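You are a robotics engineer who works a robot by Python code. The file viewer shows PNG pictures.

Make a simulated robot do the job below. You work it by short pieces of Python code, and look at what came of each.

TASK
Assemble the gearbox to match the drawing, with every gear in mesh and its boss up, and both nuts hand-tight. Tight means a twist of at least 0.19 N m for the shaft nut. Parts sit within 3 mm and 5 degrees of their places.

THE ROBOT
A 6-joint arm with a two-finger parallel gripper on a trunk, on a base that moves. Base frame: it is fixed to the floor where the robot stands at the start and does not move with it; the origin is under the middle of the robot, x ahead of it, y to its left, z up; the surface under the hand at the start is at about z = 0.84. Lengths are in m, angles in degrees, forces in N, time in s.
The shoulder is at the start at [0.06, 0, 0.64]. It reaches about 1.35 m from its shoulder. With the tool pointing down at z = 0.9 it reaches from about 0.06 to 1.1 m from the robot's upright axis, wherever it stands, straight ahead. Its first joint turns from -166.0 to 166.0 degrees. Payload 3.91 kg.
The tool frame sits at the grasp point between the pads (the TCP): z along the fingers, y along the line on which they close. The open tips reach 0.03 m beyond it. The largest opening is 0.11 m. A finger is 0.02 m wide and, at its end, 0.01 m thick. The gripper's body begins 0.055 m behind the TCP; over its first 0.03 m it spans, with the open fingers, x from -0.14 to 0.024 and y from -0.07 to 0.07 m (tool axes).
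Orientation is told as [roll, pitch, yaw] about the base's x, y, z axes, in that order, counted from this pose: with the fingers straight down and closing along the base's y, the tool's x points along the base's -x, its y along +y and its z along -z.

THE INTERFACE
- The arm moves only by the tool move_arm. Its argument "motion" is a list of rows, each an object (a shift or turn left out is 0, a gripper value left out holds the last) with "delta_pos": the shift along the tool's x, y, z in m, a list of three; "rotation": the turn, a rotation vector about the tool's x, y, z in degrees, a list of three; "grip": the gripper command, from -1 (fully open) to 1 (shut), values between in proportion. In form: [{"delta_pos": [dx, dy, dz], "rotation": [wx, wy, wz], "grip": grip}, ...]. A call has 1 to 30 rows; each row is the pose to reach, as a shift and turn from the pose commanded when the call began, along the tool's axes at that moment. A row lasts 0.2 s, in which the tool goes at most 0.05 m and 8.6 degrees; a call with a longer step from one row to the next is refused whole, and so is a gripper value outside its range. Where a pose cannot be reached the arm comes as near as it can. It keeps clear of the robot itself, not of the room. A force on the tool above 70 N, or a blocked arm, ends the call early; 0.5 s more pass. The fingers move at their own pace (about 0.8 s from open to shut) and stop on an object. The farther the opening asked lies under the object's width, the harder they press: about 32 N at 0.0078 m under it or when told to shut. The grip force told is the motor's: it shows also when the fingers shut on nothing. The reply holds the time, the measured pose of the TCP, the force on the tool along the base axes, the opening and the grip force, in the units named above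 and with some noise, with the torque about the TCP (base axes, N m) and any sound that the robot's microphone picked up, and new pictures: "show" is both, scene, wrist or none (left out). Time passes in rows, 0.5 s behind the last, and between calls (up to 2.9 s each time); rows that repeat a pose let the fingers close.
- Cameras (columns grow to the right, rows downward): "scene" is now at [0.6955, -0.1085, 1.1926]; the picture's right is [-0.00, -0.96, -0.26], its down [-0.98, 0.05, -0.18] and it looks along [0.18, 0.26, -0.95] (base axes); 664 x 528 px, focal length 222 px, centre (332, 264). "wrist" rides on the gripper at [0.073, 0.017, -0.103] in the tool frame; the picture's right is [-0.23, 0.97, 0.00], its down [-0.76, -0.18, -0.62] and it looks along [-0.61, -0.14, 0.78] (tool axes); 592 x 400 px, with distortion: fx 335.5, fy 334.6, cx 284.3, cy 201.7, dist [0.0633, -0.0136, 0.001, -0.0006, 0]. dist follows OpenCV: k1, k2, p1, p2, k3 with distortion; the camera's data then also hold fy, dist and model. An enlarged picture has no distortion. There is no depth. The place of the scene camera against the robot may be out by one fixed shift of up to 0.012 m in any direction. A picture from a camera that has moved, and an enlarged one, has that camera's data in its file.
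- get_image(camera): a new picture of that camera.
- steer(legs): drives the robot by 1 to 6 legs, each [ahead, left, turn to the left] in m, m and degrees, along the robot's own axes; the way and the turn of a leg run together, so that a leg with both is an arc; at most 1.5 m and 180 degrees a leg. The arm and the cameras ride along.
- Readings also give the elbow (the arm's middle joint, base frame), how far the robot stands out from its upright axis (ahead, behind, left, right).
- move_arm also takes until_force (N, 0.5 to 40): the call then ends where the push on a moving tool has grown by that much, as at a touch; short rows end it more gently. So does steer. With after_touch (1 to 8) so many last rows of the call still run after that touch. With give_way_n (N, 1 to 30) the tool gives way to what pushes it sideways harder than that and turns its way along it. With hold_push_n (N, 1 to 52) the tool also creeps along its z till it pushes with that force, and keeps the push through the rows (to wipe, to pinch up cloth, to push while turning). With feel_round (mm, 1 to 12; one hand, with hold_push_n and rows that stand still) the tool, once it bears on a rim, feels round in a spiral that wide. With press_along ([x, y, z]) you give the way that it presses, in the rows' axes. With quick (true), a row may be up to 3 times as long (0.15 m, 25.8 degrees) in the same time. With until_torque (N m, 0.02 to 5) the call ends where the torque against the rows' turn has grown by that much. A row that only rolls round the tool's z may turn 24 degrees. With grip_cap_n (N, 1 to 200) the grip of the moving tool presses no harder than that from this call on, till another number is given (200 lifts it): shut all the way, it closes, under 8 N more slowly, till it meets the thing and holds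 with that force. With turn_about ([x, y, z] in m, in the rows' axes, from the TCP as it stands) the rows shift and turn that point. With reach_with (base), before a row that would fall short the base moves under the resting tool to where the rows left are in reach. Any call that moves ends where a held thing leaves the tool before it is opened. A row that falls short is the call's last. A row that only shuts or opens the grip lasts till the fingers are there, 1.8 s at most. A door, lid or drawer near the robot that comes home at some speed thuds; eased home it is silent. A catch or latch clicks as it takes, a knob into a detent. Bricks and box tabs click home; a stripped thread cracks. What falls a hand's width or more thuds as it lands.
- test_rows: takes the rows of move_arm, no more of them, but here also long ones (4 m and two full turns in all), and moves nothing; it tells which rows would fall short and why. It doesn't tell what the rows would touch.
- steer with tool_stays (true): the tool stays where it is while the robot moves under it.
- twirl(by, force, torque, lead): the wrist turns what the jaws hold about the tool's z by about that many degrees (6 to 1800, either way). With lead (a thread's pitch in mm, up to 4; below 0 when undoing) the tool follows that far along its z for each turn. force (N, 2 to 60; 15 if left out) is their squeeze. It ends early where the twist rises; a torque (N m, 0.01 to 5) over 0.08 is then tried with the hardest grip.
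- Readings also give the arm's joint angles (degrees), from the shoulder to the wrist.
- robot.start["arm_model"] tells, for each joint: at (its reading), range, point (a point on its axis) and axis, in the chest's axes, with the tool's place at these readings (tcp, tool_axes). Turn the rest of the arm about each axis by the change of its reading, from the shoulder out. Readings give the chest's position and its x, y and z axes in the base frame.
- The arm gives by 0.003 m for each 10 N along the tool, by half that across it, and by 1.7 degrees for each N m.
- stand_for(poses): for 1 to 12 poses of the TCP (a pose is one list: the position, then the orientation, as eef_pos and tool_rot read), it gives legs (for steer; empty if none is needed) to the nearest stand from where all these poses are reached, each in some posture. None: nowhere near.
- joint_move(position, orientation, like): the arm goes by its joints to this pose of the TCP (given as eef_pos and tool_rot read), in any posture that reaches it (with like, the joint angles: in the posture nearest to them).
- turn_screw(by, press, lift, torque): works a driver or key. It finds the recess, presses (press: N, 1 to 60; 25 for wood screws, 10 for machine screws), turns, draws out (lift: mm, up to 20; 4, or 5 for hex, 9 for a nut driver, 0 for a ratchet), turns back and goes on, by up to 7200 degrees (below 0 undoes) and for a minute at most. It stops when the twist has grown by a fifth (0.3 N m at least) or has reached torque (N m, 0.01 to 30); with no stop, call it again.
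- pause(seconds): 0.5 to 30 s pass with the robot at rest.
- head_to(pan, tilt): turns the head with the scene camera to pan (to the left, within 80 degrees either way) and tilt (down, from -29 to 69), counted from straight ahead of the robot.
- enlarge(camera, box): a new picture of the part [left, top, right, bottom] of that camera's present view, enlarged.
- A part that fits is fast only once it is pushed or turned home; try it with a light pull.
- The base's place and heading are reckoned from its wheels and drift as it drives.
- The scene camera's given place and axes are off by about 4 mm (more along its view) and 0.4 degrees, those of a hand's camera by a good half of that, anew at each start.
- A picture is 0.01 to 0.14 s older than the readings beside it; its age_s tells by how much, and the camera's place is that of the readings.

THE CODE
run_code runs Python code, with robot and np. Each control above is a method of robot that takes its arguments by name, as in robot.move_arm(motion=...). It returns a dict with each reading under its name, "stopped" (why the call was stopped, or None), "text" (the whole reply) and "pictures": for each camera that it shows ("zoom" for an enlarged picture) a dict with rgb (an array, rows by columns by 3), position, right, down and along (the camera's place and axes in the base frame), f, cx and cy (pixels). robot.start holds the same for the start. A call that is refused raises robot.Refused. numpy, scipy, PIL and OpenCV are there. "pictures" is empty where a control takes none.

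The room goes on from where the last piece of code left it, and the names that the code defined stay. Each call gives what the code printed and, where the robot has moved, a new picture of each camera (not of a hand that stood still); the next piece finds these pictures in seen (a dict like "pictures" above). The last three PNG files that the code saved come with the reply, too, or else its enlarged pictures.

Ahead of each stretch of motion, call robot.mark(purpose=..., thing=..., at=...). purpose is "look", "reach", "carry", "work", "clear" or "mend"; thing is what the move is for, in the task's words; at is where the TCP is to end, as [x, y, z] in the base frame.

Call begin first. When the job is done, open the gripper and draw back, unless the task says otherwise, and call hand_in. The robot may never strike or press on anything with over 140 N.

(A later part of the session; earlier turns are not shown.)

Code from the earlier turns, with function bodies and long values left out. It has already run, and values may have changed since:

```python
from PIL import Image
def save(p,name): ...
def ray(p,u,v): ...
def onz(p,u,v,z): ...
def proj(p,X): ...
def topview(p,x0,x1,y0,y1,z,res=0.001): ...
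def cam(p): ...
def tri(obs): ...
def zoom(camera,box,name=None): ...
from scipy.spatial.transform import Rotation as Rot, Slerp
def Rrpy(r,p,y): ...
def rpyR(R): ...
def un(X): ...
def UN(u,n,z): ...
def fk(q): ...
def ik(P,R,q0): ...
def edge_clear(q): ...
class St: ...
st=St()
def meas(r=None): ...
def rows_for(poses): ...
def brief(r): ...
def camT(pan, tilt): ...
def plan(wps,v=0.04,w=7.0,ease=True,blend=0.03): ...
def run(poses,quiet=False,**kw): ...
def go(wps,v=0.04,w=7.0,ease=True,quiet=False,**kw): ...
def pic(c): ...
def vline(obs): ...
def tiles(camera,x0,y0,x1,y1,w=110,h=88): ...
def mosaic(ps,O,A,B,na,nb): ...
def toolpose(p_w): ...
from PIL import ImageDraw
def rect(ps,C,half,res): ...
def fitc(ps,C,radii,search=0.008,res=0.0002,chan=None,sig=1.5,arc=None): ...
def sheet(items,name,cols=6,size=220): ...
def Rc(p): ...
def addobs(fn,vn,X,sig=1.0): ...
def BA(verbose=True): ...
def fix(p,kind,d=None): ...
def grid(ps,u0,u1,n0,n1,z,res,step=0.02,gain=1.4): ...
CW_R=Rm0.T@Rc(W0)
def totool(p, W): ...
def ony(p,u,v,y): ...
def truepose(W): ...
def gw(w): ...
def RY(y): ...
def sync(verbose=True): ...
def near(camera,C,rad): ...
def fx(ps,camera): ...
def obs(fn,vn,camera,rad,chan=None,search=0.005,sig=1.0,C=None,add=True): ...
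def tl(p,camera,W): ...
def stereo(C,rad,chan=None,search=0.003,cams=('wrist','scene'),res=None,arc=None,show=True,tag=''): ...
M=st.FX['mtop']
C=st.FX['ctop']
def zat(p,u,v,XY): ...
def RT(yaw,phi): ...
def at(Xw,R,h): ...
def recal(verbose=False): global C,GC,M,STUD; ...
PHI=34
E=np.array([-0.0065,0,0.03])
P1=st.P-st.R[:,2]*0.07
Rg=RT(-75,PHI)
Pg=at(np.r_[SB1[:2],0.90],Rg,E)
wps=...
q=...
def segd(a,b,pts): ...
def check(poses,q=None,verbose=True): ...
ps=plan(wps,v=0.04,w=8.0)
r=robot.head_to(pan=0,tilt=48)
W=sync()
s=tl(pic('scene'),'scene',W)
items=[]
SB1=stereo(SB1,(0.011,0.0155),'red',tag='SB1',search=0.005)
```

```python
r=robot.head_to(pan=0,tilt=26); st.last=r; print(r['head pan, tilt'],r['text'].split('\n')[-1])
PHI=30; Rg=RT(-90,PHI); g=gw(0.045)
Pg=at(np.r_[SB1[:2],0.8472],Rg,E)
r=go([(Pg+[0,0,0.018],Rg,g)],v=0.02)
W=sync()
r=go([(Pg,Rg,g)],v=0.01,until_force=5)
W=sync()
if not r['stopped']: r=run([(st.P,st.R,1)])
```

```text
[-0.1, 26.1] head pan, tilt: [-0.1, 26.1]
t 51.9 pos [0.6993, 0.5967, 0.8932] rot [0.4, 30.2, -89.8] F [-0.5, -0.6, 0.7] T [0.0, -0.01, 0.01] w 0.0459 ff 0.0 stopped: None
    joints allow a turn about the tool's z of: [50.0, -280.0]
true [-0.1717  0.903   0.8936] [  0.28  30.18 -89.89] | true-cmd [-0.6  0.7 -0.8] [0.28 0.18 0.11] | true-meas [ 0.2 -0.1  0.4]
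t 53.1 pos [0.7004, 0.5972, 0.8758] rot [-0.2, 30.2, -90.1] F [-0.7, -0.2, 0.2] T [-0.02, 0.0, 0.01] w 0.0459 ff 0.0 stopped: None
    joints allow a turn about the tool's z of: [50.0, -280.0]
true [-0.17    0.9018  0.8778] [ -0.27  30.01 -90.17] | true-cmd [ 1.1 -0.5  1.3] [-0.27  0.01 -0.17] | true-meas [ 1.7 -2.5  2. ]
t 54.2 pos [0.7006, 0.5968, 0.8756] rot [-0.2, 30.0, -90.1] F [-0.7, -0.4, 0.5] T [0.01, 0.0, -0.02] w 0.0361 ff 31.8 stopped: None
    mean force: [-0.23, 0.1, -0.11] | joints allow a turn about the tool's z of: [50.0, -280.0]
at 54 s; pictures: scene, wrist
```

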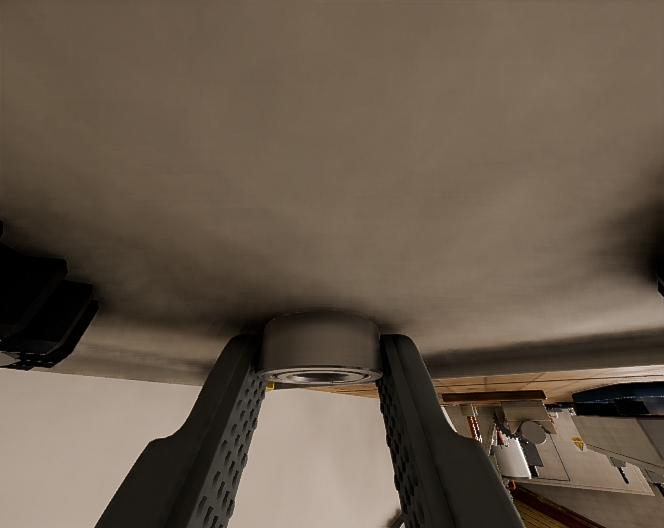

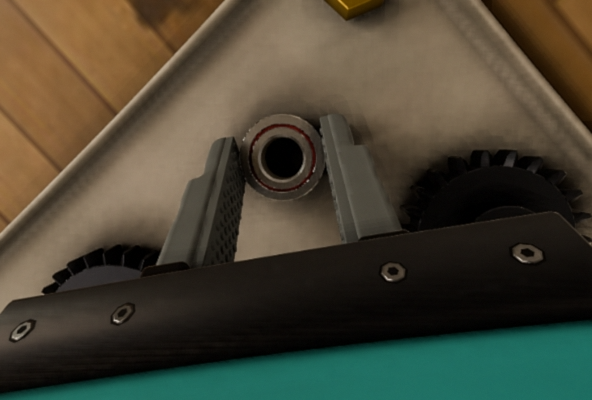

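```python
W=sync(); items=[]
H=stereo(np.r_[(st.P+st.R@E)[:2],0.8574],(0.011,0.0155),'red',tag='held',cams=('wrist',)); hb=st.R.T@(H-st.P); UPh=st.R.T@np.array([0,0,1.]); print('in hand',hb*1000, 'E z',(st.P+st.R@E)[2])
def overlay(camera,circles,box=None,name=None,gain=1.5):
    p=pic(camera) if box is None else zoom(camera,box); q=fx(p,camera)
    im=Image.fromarray(np.clip(np.asarray(p['rgb'])*gain,0,255).astype(np.uint8)); d=ImageDraw.Draw(im)
    th=np.linspace(0,2*np.pi,73)
    for Cc,rad in circles:
        uv=proj(q,np.array(Cc)+rad*np.c_[np.cos(th),np.sin(th),0*th])
        for a in uv[::1]: d.ellipse([a[0]-0.7,a[1]-0.7,a[0]+0.7,a[1]+0.7],fill=(0,255,0))
    if name: im.save(name)
    return im
def boxof(camera,Cc,rad,dz=(0,)):
    p=fx(pic(camera),camera); th=np.linspace(0,2*np.pi,24)
    uv=np.vstack([proj(p,np.array(Cc)+np.c_[rad*np.cos(th),rad*np.sin(th),0*th+z]) for z in dz]); H_,W_=p['rgb'].shape[:2]
    a=np.clip(uv.min(0)-6,0,[W_-20,H_-20]); b=np.clip(uv.max(0)+6,20,[W_,H_]); return [a[0],a[1],b[0],b[1]]
Rp=RT(-80,PHI); Rp=Rp@(RT(-90,PHI).T@st.R)  # keep the part level
Pp=at(np.r_[C[:2],1.054+0.014+0.010],Rp,hb)
wps=[(st.P+[0,0,0.04],st.R,1,0.025),(at(UN(0.0,0.74,1.09),Rp,hb),Rp,1),(at(UN(0.15,0.585,1.10),Rp,hb),Rp,1),(Pp,Rp,1,0.02)]
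ps=plan(wps); check(ps)
robot.mark(purpose='carry',thing='ball bearing (small, lower)',at=at(np.r_[C[:2],0.925],Rp,hb).tolist())
r=run(ps); W=sync()
H=stereo(st.P+st.R@hb,(0.011,0.0155),'red',tag='held',cams=('wrist',)); print('in hand',st.R.T@(H-st.P)*1000)
T=stereo(C,(0.0038,0.0052),tag='top',search=0.002)
items.append(('side',overlay('scene',[(H,0.0185),(H-[0,0,0.014],0.0185),(C,0.0047)],boxof('scene',H,0.025,(0,-0.03)))))
sheet(items,'a.png',cols=5,size=300)
```

```text
true [-0.1706  0.9023  0.8764] [ -0.3   29.93 -90.28] | true-cmd [-0.6  0.5 -1.4] [-0.03 -0.08 -0.11] | true-meas [ 0.7 -2.   0.8]
held [-0.179   0.9076  0.8574] wrist:[0. 0.] r13.2
in hand [-0.82786388  0.55336809 21.43706079] E z 0.8471515819655518
19 rows {'fore': 0.171, 'wrist': 0.173, 'panel': 0.244, 'edge': 0.217, 'err': 0.0, 'j6': 93.875, 'j7': 117.18}
t 59.3 pos [0.5751, 0.1159, 1.097] rot [0.0, 29.9, -80.3] F [-0.4, 0.4, -0.5] T [0.0, -0.04, 0.0] w 0.0361 ff 32.5 stopped: None
    joints allow a turn about the tool's z of: [90.0, -250.0]
true [0.1849 0.5561 1.0958] [ -0.29  29.75 -80.36] | true-cmd [ 0.7  0.1 -1.2] [ 0.   -0.18 -0.09] | true-meas [ 0.7 -0.9 -1.2]
held [0.1758 0.5599 1.0768] wrist:[0. 0.] r13.2
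in hand [-0.83977711  0.51576122 21.43044277]
top [0.1761 0.5591 1.0545] wrist:[0.2 0.4] r4.7 scene:[-0.3 -0.4] r4.6
at 59 s; pictures: scene, wrist, a.png
```

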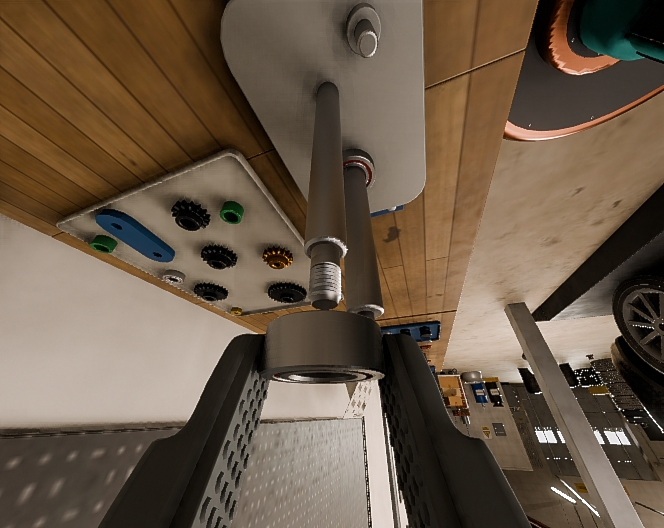

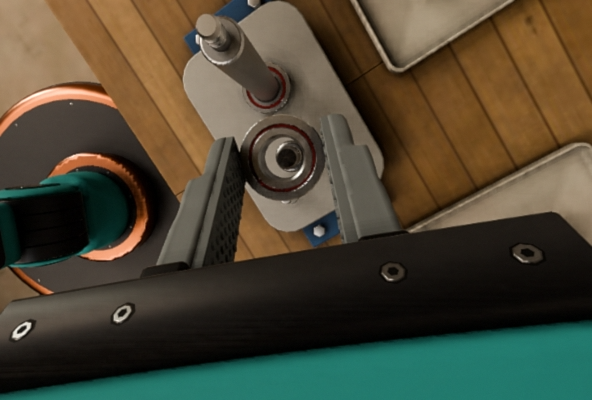

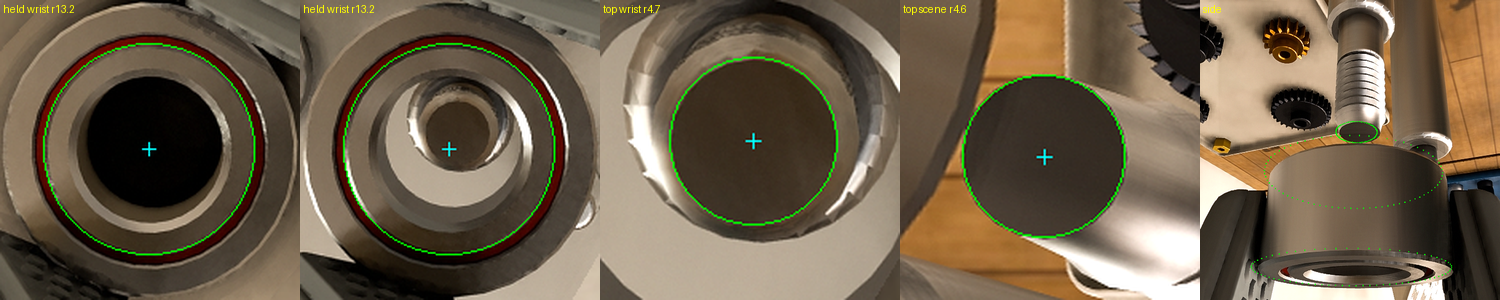

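```python
LENS=np.array([0.0712,0.0172,-0.1020])
def lowest(R,h,zpart,lens_min=1.0685):
    zl=zpart+(R@(LENS-h))[2]
    return zpart+max(0,lens_min-zl)
Tw=stereo(C,(0.0038,0.0052),tag='top',search=0.002,cams=('wrist',))
zr=lowest(Rp,hb,0.884); print('release top at',zr)
r=go([(at(np.r_[Tw[:2],zr],Rp,hb),Rp,1)],v=0.02,ease=False,until_force=10)
W=sync(); save(pic('scene'),'a.png')
```

```text
top [0.1763 0.5595 1.054 ] wrist:[0. 0.] r4.7
release top at 0.9256635504014675
t 65.8 pos [0.5751, 0.115, 0.9455] rot [-0.1, 29.9, -80.3] F [0.0, 0.0, -0.4] T [0.01, 0.02, -0.02] w 0.0361 ff 31.5 stopped: None
    joints allow a turn about the tool's z of: [90.0, -240.0]
true [0.1836 0.5554 0.945 ] [ -0.28  29.88 -80.44] | true-cmd [-1.9 -0.3  0.3] [ 0.01 -0.05 -0.16] | true-meas [-1.4 -1.1 -0.5]
at 66 s; pictures: scene, wrist, a.png
```

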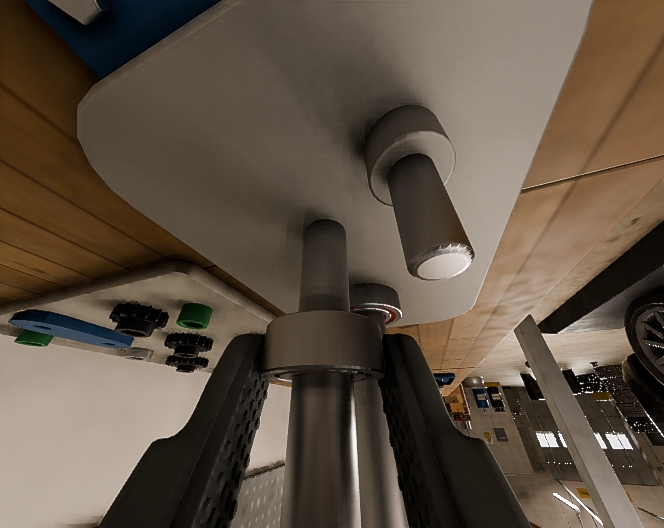

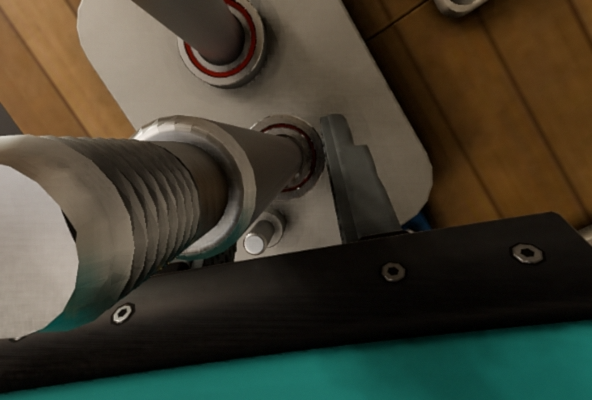

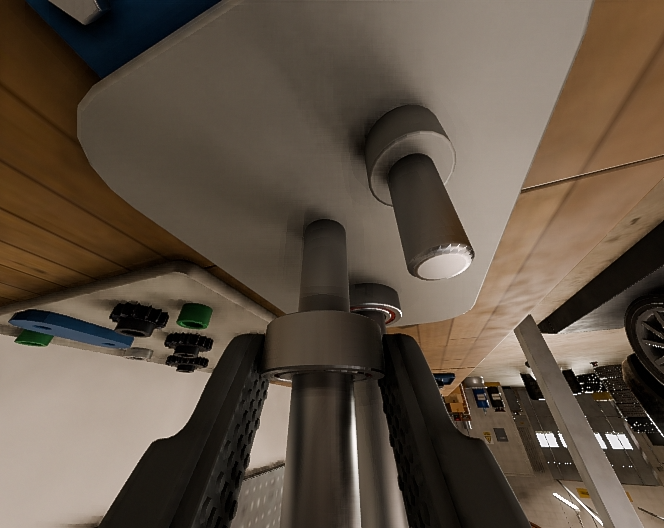

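```python
items=[]
STUD2=stereo(STUD,(0.0040,0.0052),tag='stud',search=0.002)
sheet(items,'a.png',cols=2,size=250)
ZB=0.8695   # top of the gearbox base
PARTS={ # name: (centre xy, [(radius,z0,z1)...])
'shaftM':(M,[(0.0125,ZB,1.030),(0.006,1.03,1.054)]),'shaftC':(C,[(0.0085,ZB,1.030),(0.006,1.03,1.054)]),'stud':(STUD,[(0.006,ZB,0.912),(0.011,ZB,0.883)]),
'B1':(M,[(0.0235,ZB,ZB+.014)]),'SB1':(C,[(0.0185,ZB,ZB+.014)])}
ZT=0.8430
def gear(od,boss,z0): return [(od/2,z0,z0+.014),(boss/2,z0+.014,z0+.024)]
for n,(u,v,sh) in dict(g47=(0.0997,0.797,gear(.047,.029,ZT)),g59=(0.003,0.834,gear(.059,.029,ZT)),g71=(-0.097,0.951,gear(.071,.029,ZT)),g89=(-0.164,0.791,gear(.089,.029,ZT)),idler=(-0.032,0.735,gear(.053,.027,ZT)),
   sl1=(0.085,0.738,[(.0135,ZT,ZT+.018)]),sl2=(0.102,0.983,[(.0135,ZT,ZT+.018)]),SB2=(-0.019,0.970,[(.0185,ZT,ZT+.014)]),nut2=(-0.214,0.9765,[(.016,ZT,ZT+.012)]),
   B2=(0.3468,0.6078,[(.0235,ZT,ZT+.014)]),g107=(0.4649,0.5537,gear(.107,.039,ZT)),g95=(0.649,0.620,gear(.095,.039,ZT)),g83=(0.5335,0.7296,gear(.083,.039,ZT)),g65=(0.3964,0.7132,gear(.065,.039,ZT)),
   hub1=(0.645,0.512,[(.029,ZT,ZT+.018)]),hub2=(0.660,0.729,[(.029,ZT,ZT+.018)]),nut1=(0.577,0.506,[(.016,ZT,ZT+.012)]),br1=(0.053,0.922,[(.024,ZT,ZT+.012)]),br2=(0.125,0.912,[(.024,ZT,ZT+.012)]),br3=(0.089,0.917,[(.024,ZT,ZT+.012)])).items(): PARTS[n]=(UN(u,v,0),sh)
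def cloud(skip=()):
    P=[];L=[]
    for n,(c,sh) in PARTS.items():
        if n in skip: continue
        for rad,z0,z1 in sh:
            k=max(10,int(2*np.pi*rad/0.004)); th=np.linspace(0,2*np.pi,k,endpoint=False)
            zs=np.linspace(z0,z1,max(2,int((z1-z0)/0.005)+1))
            a=[np.c_[c[0]+rad*np.cos(th),c[1]+rad*np.sin(th),np.full(k,z)] for z in zs]+[np.c_[c[0]+rr*np.cos(th),c[1]+rr*np.sin(th),np.full(k,z1)] for rr in np.arange(rad,0,-0.006)]
            a=np.vstack(a); P.append(a); L+= [n]*len(a)
    def rim(u0,u1,n0,n1,z,name):
        a=[UN(u,n,z) for u in np.arange(u0,u1,0.004) for n in (n0,n1)]+[UN(u,n,z) for n in np.arange(n0,n1,0.004) for u in (u0,u1)]
        P.append(np.array(a)); L.extend([name]*len(a))
    rim(0.310,0.706,0.467,0.793,0.855,'rimR'); rim(-0.236,0.158,0.679,1.000,0.855,'rimL')
    a=[UN(u,n,ZB) for u in np.arange(0.04,0.241,0.01) for n in np.arange(0.49,0.631,0.01)]; P.append(np.array(a)); L.extend(['base']*len(a))
    a=[UN(u,0.885+0.155*t,1.104-0.259*t) for u in np.arange(0.275,0.71,0.015) for t in np.linspace(0,1,20)]
    a+=[UN(u,0.865+(0.92-0.865)*t,0.845+0.2*t) for u in (0.363,0.62) for t in np.linspace(0,1,20)]; P.append(np.array(a)); L.extend(['panel']*len(a))
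    a=[UN(u,1.11 if 0.19<u<0.34 else 1.14,z) for u in np.arange(-0.4,0.8,0.02) for z in np.arange(0.85,1.35,0.02)]; P.append(np.array(a)); L.extend(['wall']*len(a))
    return np.vstack(P),np.array(L)
def sdbox(X,lo,hi):
    c=(np.array(lo)+hi)/2; h=(np.array(hi)-lo)/2; q=np.abs(X-c)-h
    return np.linalg.norm(np.maximum(q,0),axis=1)+np.minimum(q.max(1),0)
def sdseg(X,a,b,rad):
    t=np.clip(((X-a)@(b-a))/((b-a)@(b-a)),0,1); return np.linalg.norm(X-(a+t[:,None]*(b-a)),axis=1)-rad
st.tilt=26
def check(poses,skip=(),q=None,width=None,top=5):
    q=q if q is not None else st.last['joint angles']; X,L=cloud(skip); worst={}; misc=dict(edge=9,err=0,j6=0,j7=0,headz=9)
    t=np.radians(st.tilt); HA=np.array([[np.sin(t),0,np.cos(t)],[0,1,0],[-np.cos(t),0,np.sin(t)]])
    for i,(P,R,g) in enumerate(poses):
        q,e=ik(P,R,q); _,_,pts=fk(q); w=max(0.11*(1-g)/2,width or 0)/2
        Y=(X-P)@R; Ya=Y.copy(); Ya[:,1]=np.abs(Ya[:,1])
        Yc=(Y-LENS)@CW_R
        d=dict(finger=np.minimum(sdbox(Ya,[-.0105,w,0],[.0105,w+.011,.03]),sdbox(Ya,[-.011,w,-.055],[.011,w+.018,.004])),rail=sdbox(Y,[-.024,-.07,-.085],[.024,.07,-.055]),body=sdbox(Y,[-.04,-.06,-.14],[.04,.06,-.085]),
               cam=sdbox(Yc,[-.025,-.025,-.035],[.025,.025,0.003]),head=sdbox((Y-[-.081,0,-.13])@HA.T,[-.02,-.06,-.015],[.088,.06,.0455]),
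               wrist=sdseg(X,pts[5],P-R[:,2]*0.14,0.048),fore=np.minimum(sdseg(X,pts[3],pts[4],0.06),sdseg(X,pts[4],pts[5],0.05)))
        for k,v in d.items():
            j=v.argmin(); key=(k,L[j])
            if v[j]<worst.get(key,(9,))[0]: worst[key]=(v[j],i)
        misc['edge']=min(misc['edge'],edge_clear(q)); misc['err']=max(misc['err'],e); misc['j6']=max(misc['j6'],abs(q[5])); misc['j7']=max(misc['j7'],abs(q[6]))
        misc['headz']=min(misc['headz'],min((P+R@(np.array([-.081,0,-.13])+HA.T@[.088,y,.0455]))[2] for y in (-.06,.06)))
    o=sorted(worst.items(),key=lambda a:a[1][0])[:top]
    print(len(poses),'rows;',', '.join(f'{k[0]}-{k[1]} {v[0]*1000:.0f}mm@{v[1]}' for k,v in o),{k:round(float(v),3) for k,v in misc.items()})
    return o[0][1][0] if misc['err']<0.005 else -1
check([(st.P,st.R,gw(0.048))])
g47=PARTS['g47'][0]
for yaw in (-60,-75,-90):
    Rg=RT(yaw,PHI); check([(at(np.r_[g47[:2],0.860],Rg,E),Rg,gw(0.04))],skip=('g47',))
Rg=RT(-75,PHI)
wps=[(st.P-st.R[:,2]*0.08,st.R,gw(0.048)),(at(UN(0.205,0.63,1.0),Rg,E),Rg,gw(0.045)),(at(np.r_[g47[:2],0.925],Rg,E),Rg,gw(0.04)),(at(np.r_[g47[:2],0.885],Rg,E),Rg,gw(0.04),0.025)]
st.grip=gw(0.048); ps=plan(wps); check(ps); st.grip=1
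```

```text
stud [0.2028 0.5234 0.9119] wrist:[ 0. -0.] r4.8 scene:[-0.  0.] r4.7
1 rows; rail-shaftC 8mm@0, body-shaftC 12mm@0, cam-shaftC 13mm@0, finger-shaftC 14mm@0, wrist-shaftC 27mm@0 {'edge': 0.345, 'err': 0.0, 'j6': 79.788, 'j7': 74.862, 'headz': 0.93}
1 rows; finger-sl1 16mm@0, fore-shaftC 35mm@0, head-rimL 43mm@0, wrist-panel 66mm@0, rail-rimL 70mm@0 {'edge': 0.241, 'err': 0.0, 'j6': 81.629, 'j7': 69.239, 'headz': 0.874}
1 rows; finger-sl1 16mm@0, head-rimL 28mm@0, fore-shaftC 29mm@0, rail-rimL 70mm@0, body-rimL 88mm@0 {'edge': 0.256, 'err': 0.0, 'j6': 73.546, 'j7': 81.023, 'headz': 0.874}
1 rows; finger-sl1 16mm@0, head-rimL 19mm@0, fore-shaftC 24mm@0, rail-sl1 70mm@0, body-rimL 88mm@0 {'edge': 0.27, 'err': 0.0, 'j6': 65.069, 'j7': 93.638, 'headz': 0.874}
13 rows; finger-shaftC 2mm@3, rail-shaftC 14mm@0, finger-g47 17mm@12, body-shaftC 18mm@0, cam-shaftC 23mm@0 {'edge': 0.259, 'err': 0.0, 'j6': 89.751, 'j7': 83.906, 'headz': 0.899}
at 66 s; pictures: a.png
```

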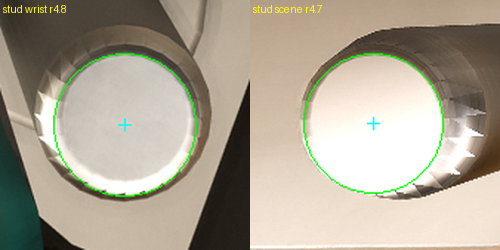

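```python
robot.mark(purpose='clear',thing='ball bearing (small, lower)',at=at(UN(0.228,0.55,0.975),Rg,E).tolist())
r=run([(st.P,st.R,gw(0.048))])
wps=[(at(UN(0.226,0.545,0.975),Rg,E),Rg,gw(0.048)),(at(UN(0.212,0.62,0.985),Rg,E),Rg,gw(0.045)),(at(np.r_[g47[:2],0.925],Rg,E),Rg,gw(0.04)),(at(np.r_[g47[:2],0.885],Rg,E),Rg,gw(0.04),0.025)]
ps=plan(wps); 
if check(ps)>0.005:
    robot.mark(purpose='reach',thing='47 mm gear',at=at(np.r_[g47[:2],0.860],Rg,E).tolist())
    r=run(ps); W=sync(); items=[]
    H=stereo(np.r_[g47[:2],0.866],(0.0078,0.0105),tag='g47',search=0.004)
    items.append(('w',rect(fx(near('wrist',H,0.03),'wrist'),np.r_[H[:2],0.857],0.028,0.0001)*3))
    items.append(('side',overlay('scene',[(H,0.0145),(np.r_[H[:2],0.857],0.0235),(np.r_[H[:2],0.843],0.0235)],boxof('scene',H,0.025,(0,-0.03)),gain=2.5)))
    sheet(items,'a.png',cols=4,size=380)
```

```text
t 66.3 pos [0.5752, 0.115, 0.9454] rot [-0.2, 29.8, -79.8] F [-0.4, 0.2, 0.2] T [0.0, 0.03, -0.02] w 0.0481 ff 0.0 stopped: None
    mean force: [0.5, -0.25, 0.0] | joints allow a turn about the tool's z of: [90.0, -240.0]
13 rows; finger-shaftC 12mm@3, rail-shaftC 16mm@0, finger-g47 17mm@12, body-shaftC 20mm@0, cam-shaftC 21mm@0 {'edge': 0.259, 'err': 0.0, 'j6': 89.915, 'j7': 83.886, 'headz': 0.899}
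t 69.9 pos [0.7463, 0.3006, 0.9157] rot [0.3, 30.3, -74.5] F [0.8, 0.0, 0.6] T [0.0, 0.0, -0.05] w 0.0412 ff 0.1 stopped: None
    joints allow a turn about the tool's z of: [90.0, -250.0]
true [0.109  0.7949 0.9157] [  0.22  30.2  -74.66] | true-cmd [0.3 0.3 1.5] [0.22 0.2  0.34] | true-meas [ 0.4 -2.3 -0. ]
g47 [0.101  0.7956 0.8672] wrist:[0.3 0.9] r8.0 scene:[-0.4 -0.8] r9.0
at 70 s; pictures: scene, wrist, a.png
```

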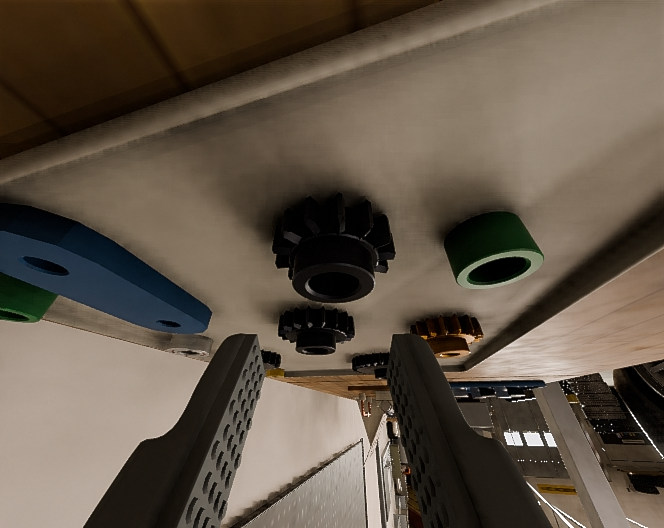

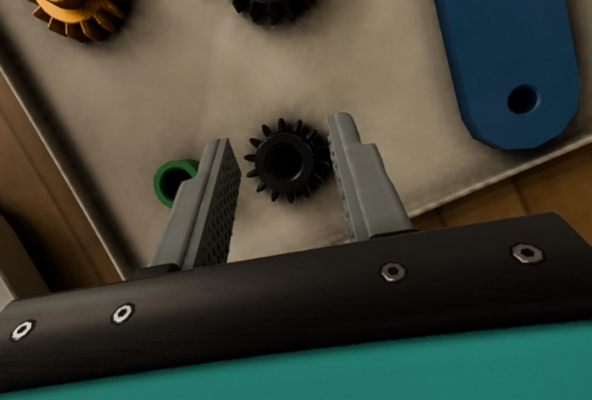

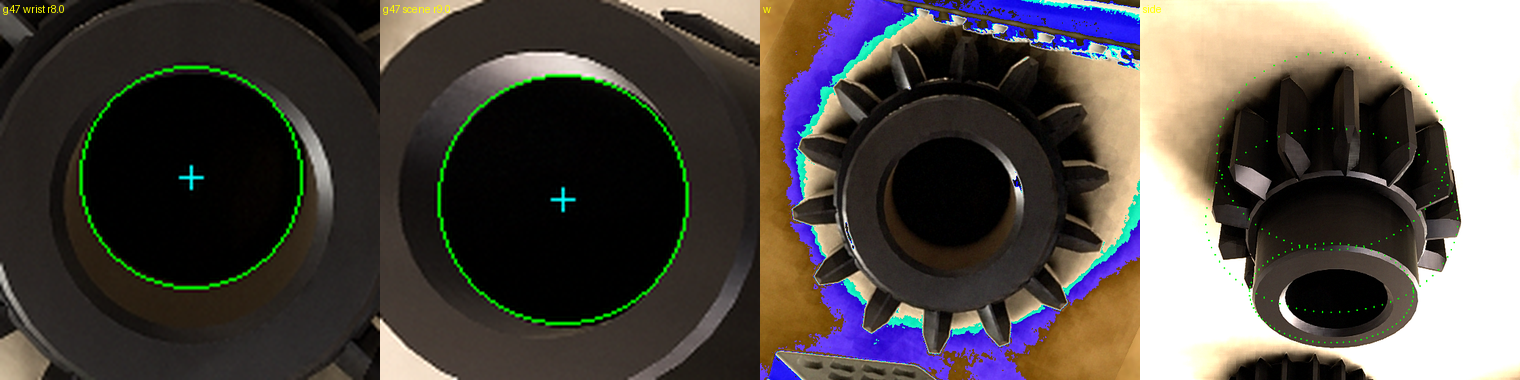

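```python
items=[]
H=stereo(np.r_[H[:2],0.867],(0.0095,0.015),tag='g47',search=0.003); 
Hw=stereo(H,(0.0095,0.015),tag='g47',search=0.002,cams=('wrist',))
ztop=float(np.clip(H[2],0.866,0.868))
Pg=at(np.r_[Hw[:2],ztop-0.010+0.0012+0.0018],Rg,E)
r=go([(Pg,Rg,gw(0.04))],v=0.01,until_force=5)
W=sync()
if not r['stopped']:
    r=run([(st.P,st.R,1)]); W=sync(); print('E',un(st.P+st.R@E))
    H=stereo(np.r_[(st.P+st.R@E)[:2],ztop],(0.0095,0.015),tag='held',cams=('wrist',)); hb=st.R.T@(H-st.P); print('in hand',hb*1000)
    items.append(('side',overlay('scene',[(H,0.0145),(H-[0,0,.01],0.0235),(H-[0,0,.024],0.0235)],boxof('scene',H,0.025,(0,-0.03)),gain=2.5)))
sheet(items,'a.png',cols=5,size=300)
```

```text
g47 [0.1011 0.7945 0.8684] wrist:[-0.1 -0.3] r9.7 scene:[0.  0.3] r14.3
g47 [0.101  0.7942 0.8684] wrist:[0. 0.] r9.7
t 71.4 pos [0.7437, 0.2982, 0.89] rot [0.2, 29.8, -74.5] F [-1.4, 0.6, 0.0] T [-0.01, 0.01, 0.01] w 0.0412 ff 0.0 stopped: None
    joints allow a turn about the tool's z of: [90.0, -250.0]
true [0.1091 0.7916 0.891 ] [ 6.000e-02  2.977e+01 -7.473e+01] | true-cmd [-1.  -0.2  0.8] [ 0.06 -0.23  0.27] | true-meas [-0.4 -2.1  1. ]
t 72.0 pos [0.7439, 0.2979, 0.8903] rot [0.1, 29.7, -74.6] F [-0.2, -0.1, -0.4] T [-0.01, 0.01, -0.01] w 0.029 ff 32.0 stopped: None
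    mean force: [-0.24, -0.27, 0.47] | joints allow a turn about the tool's z of: [90.0, -250.0]
true [0.1097 0.7922 0.8911] [  0.12  29.64 -74.72] | true-cmd [0.6 0.6 0.1] [ 0.07 -0.13  0.01] | true-meas [-0.1 -1.6  0.8]
E [0.1008 0.7945 0.8619]
held [0.1002 0.7952 0.868 ] wrist:[0. 0.] r14.9
in hand [-2.83938086  0.46672047 25.01552733]
at 72 s; pictures: scene, wrist, a.png
```

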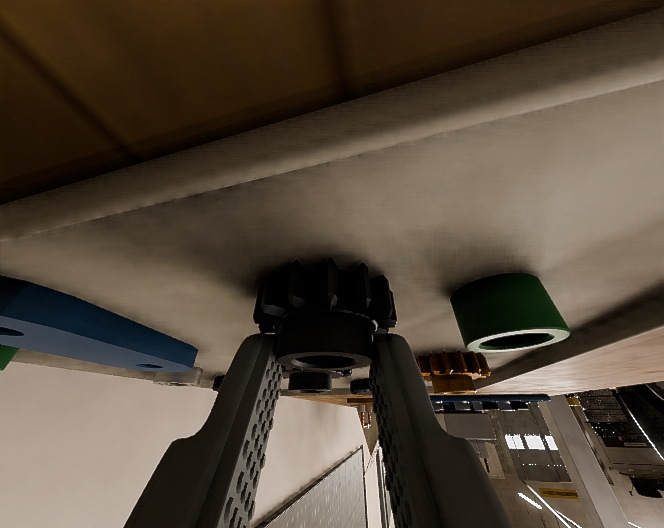

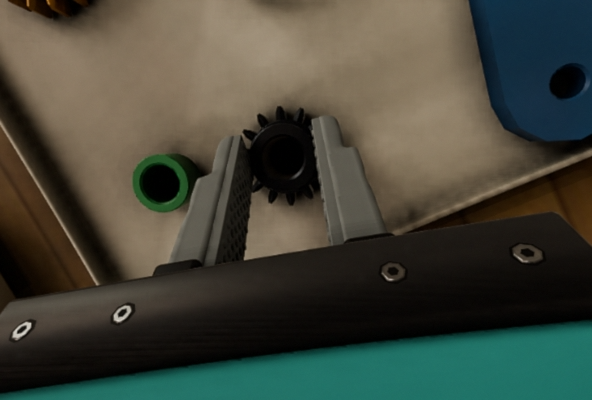

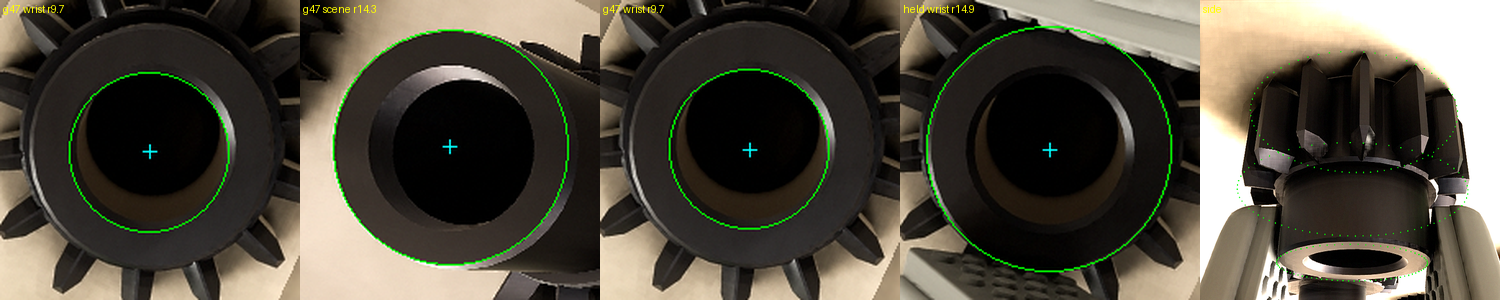

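```python
Rl=st.R.copy()   # orientation in which the held part is level
def yawed(R,d): return Rot.from_euler('z',d,degrees=True).as_matrix()@R
Rp=yawed(Rl,-5)
Pp=at(np.r_[C[:2],1.054+0.024+0.010],Rp,hb)
wps=[(st.P+[0,0,0.04],st.R,1,0.025),(at(UN(0.15,0.67,1.09),Rp,hb),Rp,1),(at(UN(0.17,0.59,1.108),Rp,hb),Rp,1),(Pp,Rp,1,0.02)]
del PARTS['g47']
ps=plan(wps); check(ps,width=0.029)
robot.mark(purpose='carry',thing='47 mm gear',at=at(np.r_[C[:2],0.922],Rp,hb).tolist())
r=run(ps); W=sync(); items=[]
H=stereo(st.P+st.R@hb,(0.0092,0.0105),tag='held',cams=('wrist',),search=0.002); print('in hand',st.R.T@(H-st.P)*1000)
Tw=stereo(C,(0.0038,0.0052),tag='top',search=0.002,cams=('wrist',))
items.append(('side',overlay('scene',[(H,0.0145),(H-[0,0,.01],0.0235),(H-[0,0,.024],0.0235),(C,0.0047)],boxof('scene',H,0.025,(0,-0.04)),gain=2.5)))
sheet(items,'a.png',cols=3,size=400)
```

```text
13 rows; finger-sl1 21mm@0, finger-shaftC 27mm@12, fore-shaftC 35mm@0, head-rimL 37mm@0, head-shaftC 55mm@6 {'edge': 0.258, 'err': 0.0, 'j6': 95.435, 'j7': 89.038, 'headz': 0.885}
t 75.7 pos [0.5752, 0.116, 1.1102] rot [0.2, 30.0, -79.7] F [0.3, -0.1, -3.0] T [-0.03, 0.01, 0.02] w 0.0289 ff 32.2 stopped: None
    joints allow a turn about the tool's z of: [90.0, -250.0]
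true [0.1852 0.5562 1.1104] [  0.16  29.86 -79.69] | true-cmd [ 1.   0.1 -0.8] [0.03 0.22 0.04] | true-meas [ 0.9 -0.9  0.2]
held [0.176  0.5601 1.0873] wrist:[0. 0.] r9.2
in hand [-2.88664612  0.6131836  24.98879637]
top [0.1749 0.5603 1.054 ] wrist:[0. 0.] r4.7
at 76 s; pictures: scene, wrist, a.png
```

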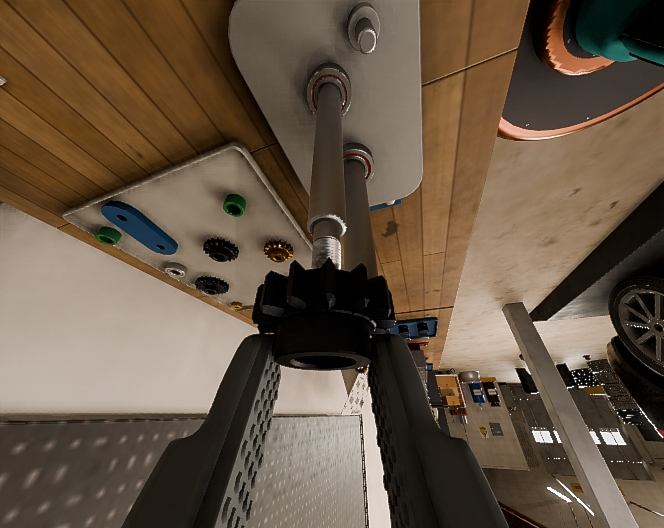

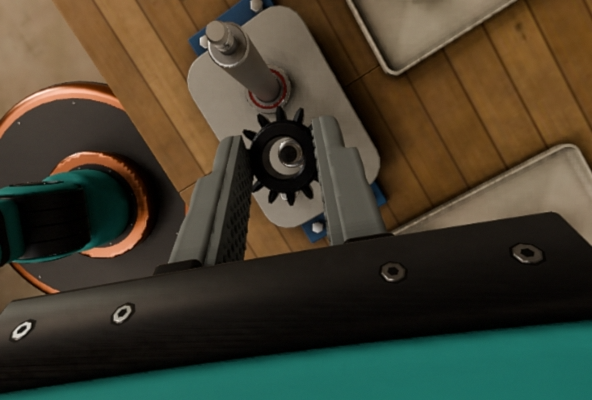

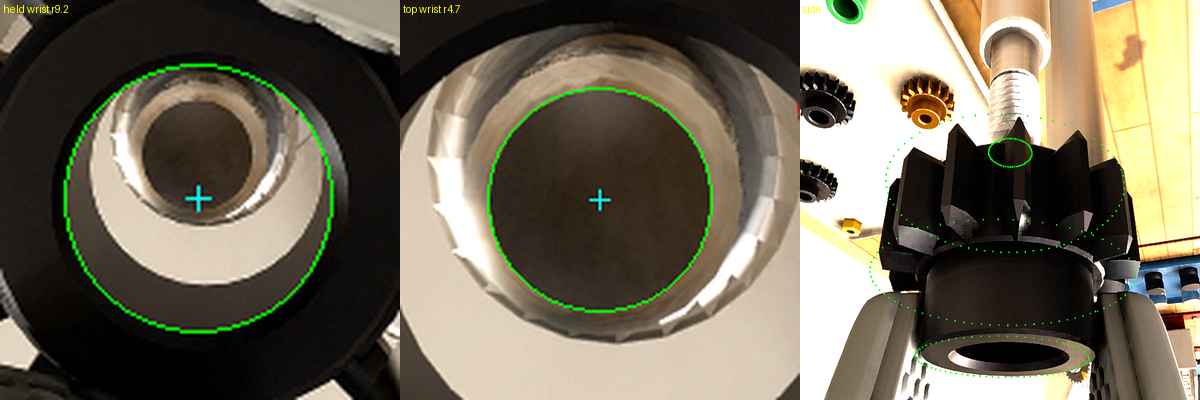

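```python
hb=st.R.T@(H-st.P)
zr=lowest(Rp,hb,0.908); print('release top at',zr)
r=go([(at(np.r_[Tw[:2],1.075],Rp,hb),Rp,1),(at(np.r_[Tw[:2],zr],Rp,hb),Rp,1)],v=0.02,ease=False,until_force=10)
W=sync(); print('top z',(st.P+st.R@hb)[2])
if (st.P+st.R@hb)[2]<zr+0.006:
    robot.mark(purpose='clear',thing='47 mm gear',at=at(UN(0.226,0.545,0.975),Rp,E).tolist())
    r=run([(st.P,st.R,gw(0.041))])
    PARTS['g47']=(C,gear(.047,.029,ZB+.014))
save(pic('scene'),'a.png')
idl=PARTS['idler'][0]
for yaw in (-45,-60,-75,-100):
    Rg=RT(yaw,33); check([(at(np.r_[idl[:2],0.860],Rg,E),Rg,gw(0.04))],skip=('idler',))
for yaw in (-100,-112,-124):
    Rg=RT(yaw,33); check([(at(np.r_[STUD[:2],0.900],Rg,E),Rg,gw(0.04))])
```

```text
release top at 0.9214574695976764
t 82.9 pos [0.5741, 0.1163, 0.9445] rot [0.1, 29.8, -79.7] F [1.3, -2.6, -0.4] T [-0.09, -0.02, 0.02] w 0.0289 ff 32.3 stopped: None
    joints allow a turn about the tool's z of: [90.0, -240.0]
true [0.1839 0.5551 0.9443] [-4.000e-02  2.971e+01 -7.989e+01] | true-cmd [ 0.  -1.2 -0.3] [-0.16  0.07 -0.16] | true-meas [ 0.5 -1.2 -0.2]
top z 0.9211367957118624
t 83.4 pos [0.5746, 0.1173, 0.9434] rot [0.0, 29.8, -79.7] F [0.2, 0.6, 0.8] T [-0.01, 0.0, -0.01] w 0.041 ff 0.1 stopped: None
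    mean force: [-0.03, -1.56, -0.23] | joints allow a turn about the tool's z of: [90.0, -240.0]
1 rows; head-sl1 9mm@0, finger-rimL 26mm@0, fore-shaftM 30mm@0, rail-g59 55mm@0, body-g59 76mm@0 {'edge': 0.263, 'err': 0.0, 'j6': 83.497, 'j7': 62.834, 'headz': 0.869}
1 rows; head-sl1 10mm@0, fore-shaftM 21mm@0, finger-rimL 25mm@0, rail-g59 60mm@0, body-sl1 78mm@0 {'edge': 0.278, 'err': 0.0, 'j6': 75.401, 'j7': 73.893, 'headz': 0.869}
1 rows; head-sl1 8mm@0, fore-shaftM 12mm@0, finger-rimL 25mm@0, rail-base 64mm@0, body-base 73mm@0 {'edge': 0.292, 'err': 0.0, 'j6': 66.658, 'j7': 85.584, 'headz': 0.869}
1 rows; fore-shaftM 8mm@0, head-sl1 10mm@0, finger-rimL 29mm@0, wrist-shaftM 50mm@0, rail-sl1 63mm@0 {'edge': 0.312, 'err': 0.0, 'j6': 51.463, 'j7': 108.738, 'headz': 0.869}
1 rows; finger-stud 14mm@0, cam-shaftC 17mm@0, head-rimR 54mm@0, rail-shaftC 56mm@0, body-shaftC 59mm@0 {'edge': 0.353, 'err': 0.0, 'j6': 71.416, 'j7': 84.087, 'headz': 0.909}
1 rows; finger-stud 14mm@0, cam-shaftC 17mm@0, head-rimR 54mm@0, rail-shaftC 57mm@0, body-shaftC 60mm@0 {'edge': 0.357, 'err': 0.0, 'j6': 64.803, 'j7': 94.886, 'headz': 0.909}
1 rows; finger-stud 14mm@0, cam-shaftC 17mm@0, head-rimR 55mm@0, rail-shaftC 57mm@0, body-shaftC 60mm@0 {'edge': 0.361, 'err': 0.0, 'j6': 57.993, 'j7': 107.17, 'headz': 0.909}
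at 83 s; pictures: scene, wrist, a.png
```

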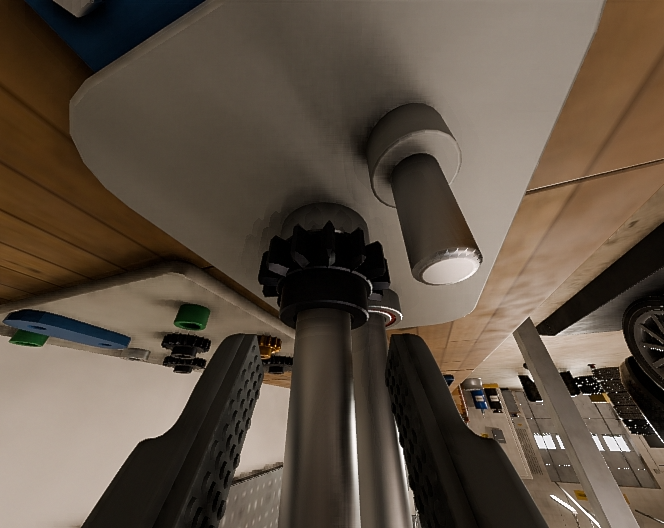

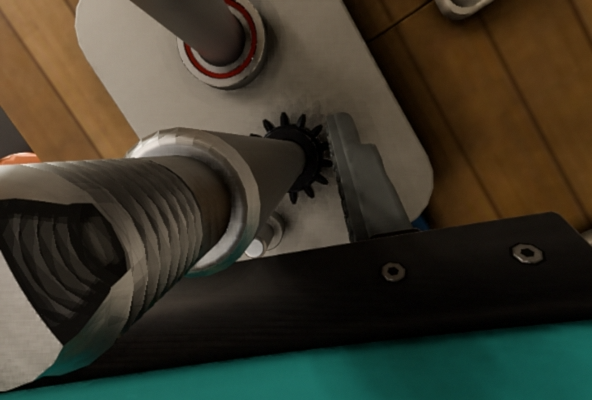

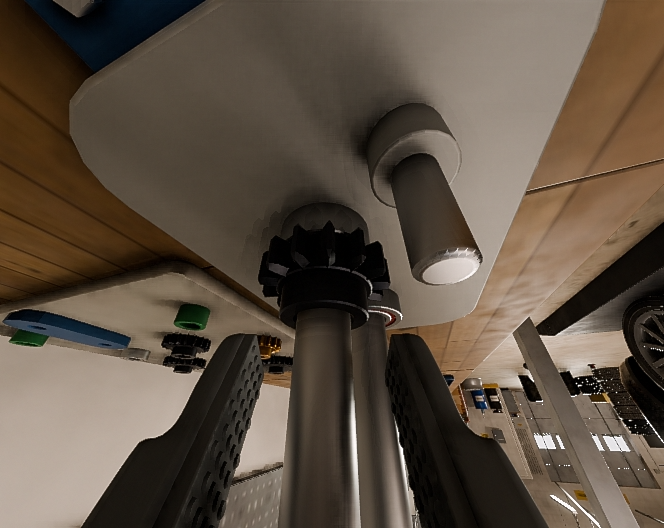

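```python
sl=PARTS['sl1'][0]
for yaw in (-45,-55,-65,-75):
    Rg=RT(yaw,30); check([(at(np.r_[sl[:2],0.851],Rg,E),Rg,gw(0.038))],skip=('sl1',))
Rg=RT(-55,30)
wps=[(at(UN(0.226,0.545,0.975),Rp,E),Rp,gw(0.041)),(at(UN(0.212,0.62,0.985),RT(-72,30),E),RT(-72,30),gw(0.04)),(at(np.r_[sl[:2],0.925],Rg,E),Rg,gw(0.038)),(at(np.r_[sl[:2],0.880],Rg,E),Rg,gw(0.038),0.025)]
ps=plan(wps); 
if check(ps)>0.005:
    robot.mark(purpose='reach',thing='sleeve (lower)',at=at(np.r_[sl[:2],0.851],Rg,E).tolist())
    r=run(ps); W=sync(); items=[]
    H=stereo(np.r_[sl[:2],0.862],(0.0093,0.014),tag='sl1',search=0.004)
    Hw=stereo(H,(0.0093,0.014),tag='sl1',search=0.002,cams=('wrist',))
    sheet(items,'a.png',cols=4,size=300)
```

```text
1 rows; head-rimL 12mm@0, fore-shaftC 26mm@0, finger-rimL 27mm@0, rail-rimL 61mm@0, body-rimL 79mm@0 {'edge': 0.257, 'err': 0.0, 'j6': 85.979, 'j7': 56.304, 'headz': 0.865}
1 rows; fore-shaftC 20mm@0, head-rimL 21mm@0, finger-rimL 28mm@0, rail-rimL 61mm@0, body-rimL 79mm@0 {'edge': 0.266, 'err': 0.0, 'j6': 81.367, 'j7': 63.893, 'headz': 0.865}
1 rows; fore-shaftC 14mm@0, head-rimL 22mm@0, finger-rimL 26mm@0, rail-base 57mm@0, body-base 76mm@0 {'edge': 0.274, 'err': 0.0, 'j6': 76.404, 'j7': 71.571, 'headz': 0.865}
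1 rows; fore-shaftC 9mm@0, head-rimL 15mm@0, finger-rimL 25mm@0, rail-base 53mm@0, body-base 70mm@0 {'edge': 0.283, 'err': 0.0, 'j6': 71.154, 'j7': 79.477, 'headz': 0.865}
12 rows; finger-shaftC 11mm@0, rail-shaftC 17mm@0, finger-sl1 18mm@11, body-shaftC 20mm@0, cam-shaftC 21mm@0 {'edge': 0.269, 'err': 0.0, 'j6': 90.119, 'j7': 74.157, 'headz': 0.894}
t 87.0 pos [0.6896, 0.2862, 0.909] rot [0.1, 29.9, -54.9] F [-0.6, 1.0, -0.5] T [0.0, 0.03, 0.03] w 0.0381 ff 0.1 stopped: None
    joints allow a turn about the tool's z of: [100.0, -230.0]
true [0.0945 0.7402 0.9095] [-5.000e-02  2.982e+01 -5.502e+01] | true-cmd [0.1 1.3 0.2] [-0.05 -0.18 -0.02] | true-meas [ 1.4 -0.7  0.5]
sl1 [0.0871 0.7359 0.8624] wrist:[ 0.  -0.2] r9.7 scene:[-0.   0.2] r10.1
sl1 [0.0871 0.7357 0.8624] wrist:[0. 0.] r9.7
at 87 s; pictures: scene, wrist, a.png
```

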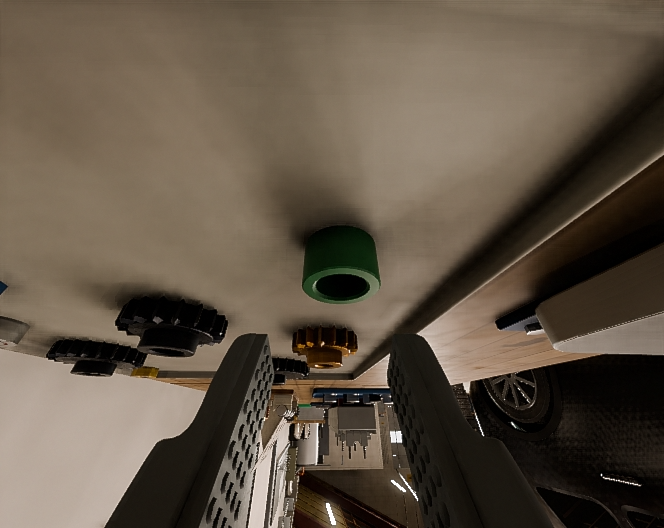

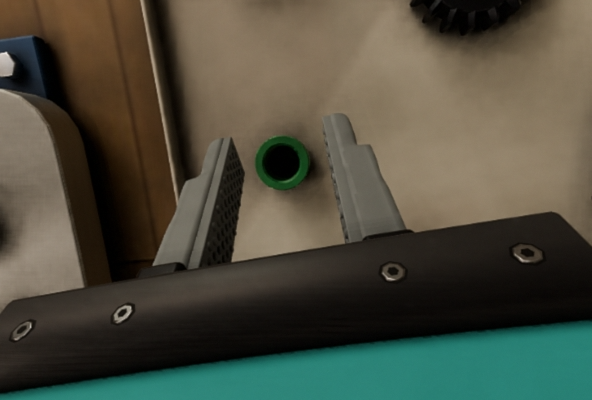

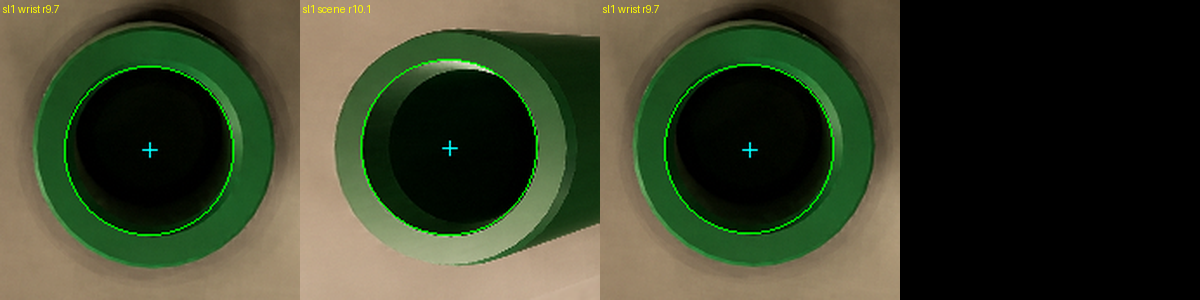

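```python
def grab(xy,Ez,Rg,w,ztop,rad,chan=None,e=None,fitr=None):
    global W,H,hb,Rl
    e=E if e is None else e
    r=go([(at(np.r_[xy[:2],Ez],Rg,e),Rg,gw(w))],v=0.012,until_force=5,quiet=True)
    if r['stopped']: return False
    r=run([(st.P,st.R,1)]); W=sync(); print('E',un(st.P+st.R@e))
    H=stereo(np.r_[(st.P+st.R@e)[:2],ztop],rad,chan,tag='held',cams=('wrist',)); hb=st.R.T@(H-st.P); Rl=st.R.copy(); print('in hand',(hb*1000).round(1))
    return True
items=[]
ztop=0.862
if grab(Hw,0.8515,Rg,0.038,ztop,(0.012,0.0142)):
    Rp=yawed(Rl,-22); del PARTS['sl1']
    Pp=at(np.r_[C[:2],1.054+0.018+0.010],Rp,hb)
    wps=[(st.P+[0,0,0.04],st.R,1,0.025),(at(UN(0.14,0.65,1.085),yawed(Rl,-15),hb),yawed(Rl,-15),1),(at(UN(0.17,0.585,1.10),Rp,hb),Rp,1),(Pp,Rp,1,0.02)]
    ps=plan(wps)
    if check(ps,width=0.027)>0.005:
        robot.mark(purpose='carry',thing='sleeve (lower)',at=at(np.r_[C[:2],0.927],Rp,hb).tolist())
        r=run(ps); W=sync()
        H=stereo(st.P+st.R@hb,(0.012,0.0142),tag='held',cams=('wrist',),search=0.002); print('in hand',st.R.T@(H-st.P)*1000)
        Tw=stereo(C,(0.0038,0.0052),tag='top',search=0.002,cams=('wrist',))
        items.append(('side',overlay('scene',[(H,0.0135),(H-[0,0,.018],0.0135),(C,0.0047)],boxof('scene',H,0.02,(0,-0.04)),gain=1.8)))
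sheet(items,'a.png',cols=4,size=350)
```

```text
t 89.2 pos [0.6884, 0.2817, 0.881] rot [0.0, 30.4, -54.9] F [-0.1, 0.4, 0.6] T [0.0, 0.01, -0.03] w 0.0268 ff 32.1 stopped: None
    mean force: [-0.14, 0.18, 0.13] | joints allow a turn about the tool's z of: [100.0, -230.0]
true [0.0965 0.7358 0.8797] [ -0.13  30.34 -55.07] | true-cmd [ 0.1 -0.8 -1.1] [-0.13  0.34 -0.07] | true-meas [ 0.1 -1.8 -1.3]
E [0.087  0.7348 0.8505]
held [0.0866 0.7354 0.862 ] wrist:[0. 0.] r13.6
in hand [-0.4  0.6 20.2]
12 rows; finger-shaftC 16mm@11, fore-shaftC 23mm@0, head-rimL 27mm@0, finger-rimL 32mm@0, rail-shaftC 44mm@5 {'edge': 0.267, 'err': 0.0, 'j6': 96.057, 'j7': 81.793, 'headz': 0.872}
t 92.8 pos [0.5745, 0.116, 1.0994] rot [0.3, 30.5, -76.8] F [0.1, -0.3, -0.5] T [-0.01, 0.0, 0.01] w 0.0268 ff 31.8 stopped: None
    joints allow a turn about the tool's z of: [90.0, -250.0]
true [0.1839 0.5558 1.0982] [  0.2   30.43 -76.88] | true-cmd [-0.5 -0.7 -1.5] [0.33 0.09 0.19] | true-meas [-0.  -0.7 -1.2]
held [0.1744 0.5594 1.0805] wrist:[0. 0.] r13.8
in hand [-0.19119886  0.69980146 20.35167088]
top [0.1756 0.5597 1.054 ] wrist:[0. 0.] r4.6
at 93 s; pictures: scene, wrist, a.png
```

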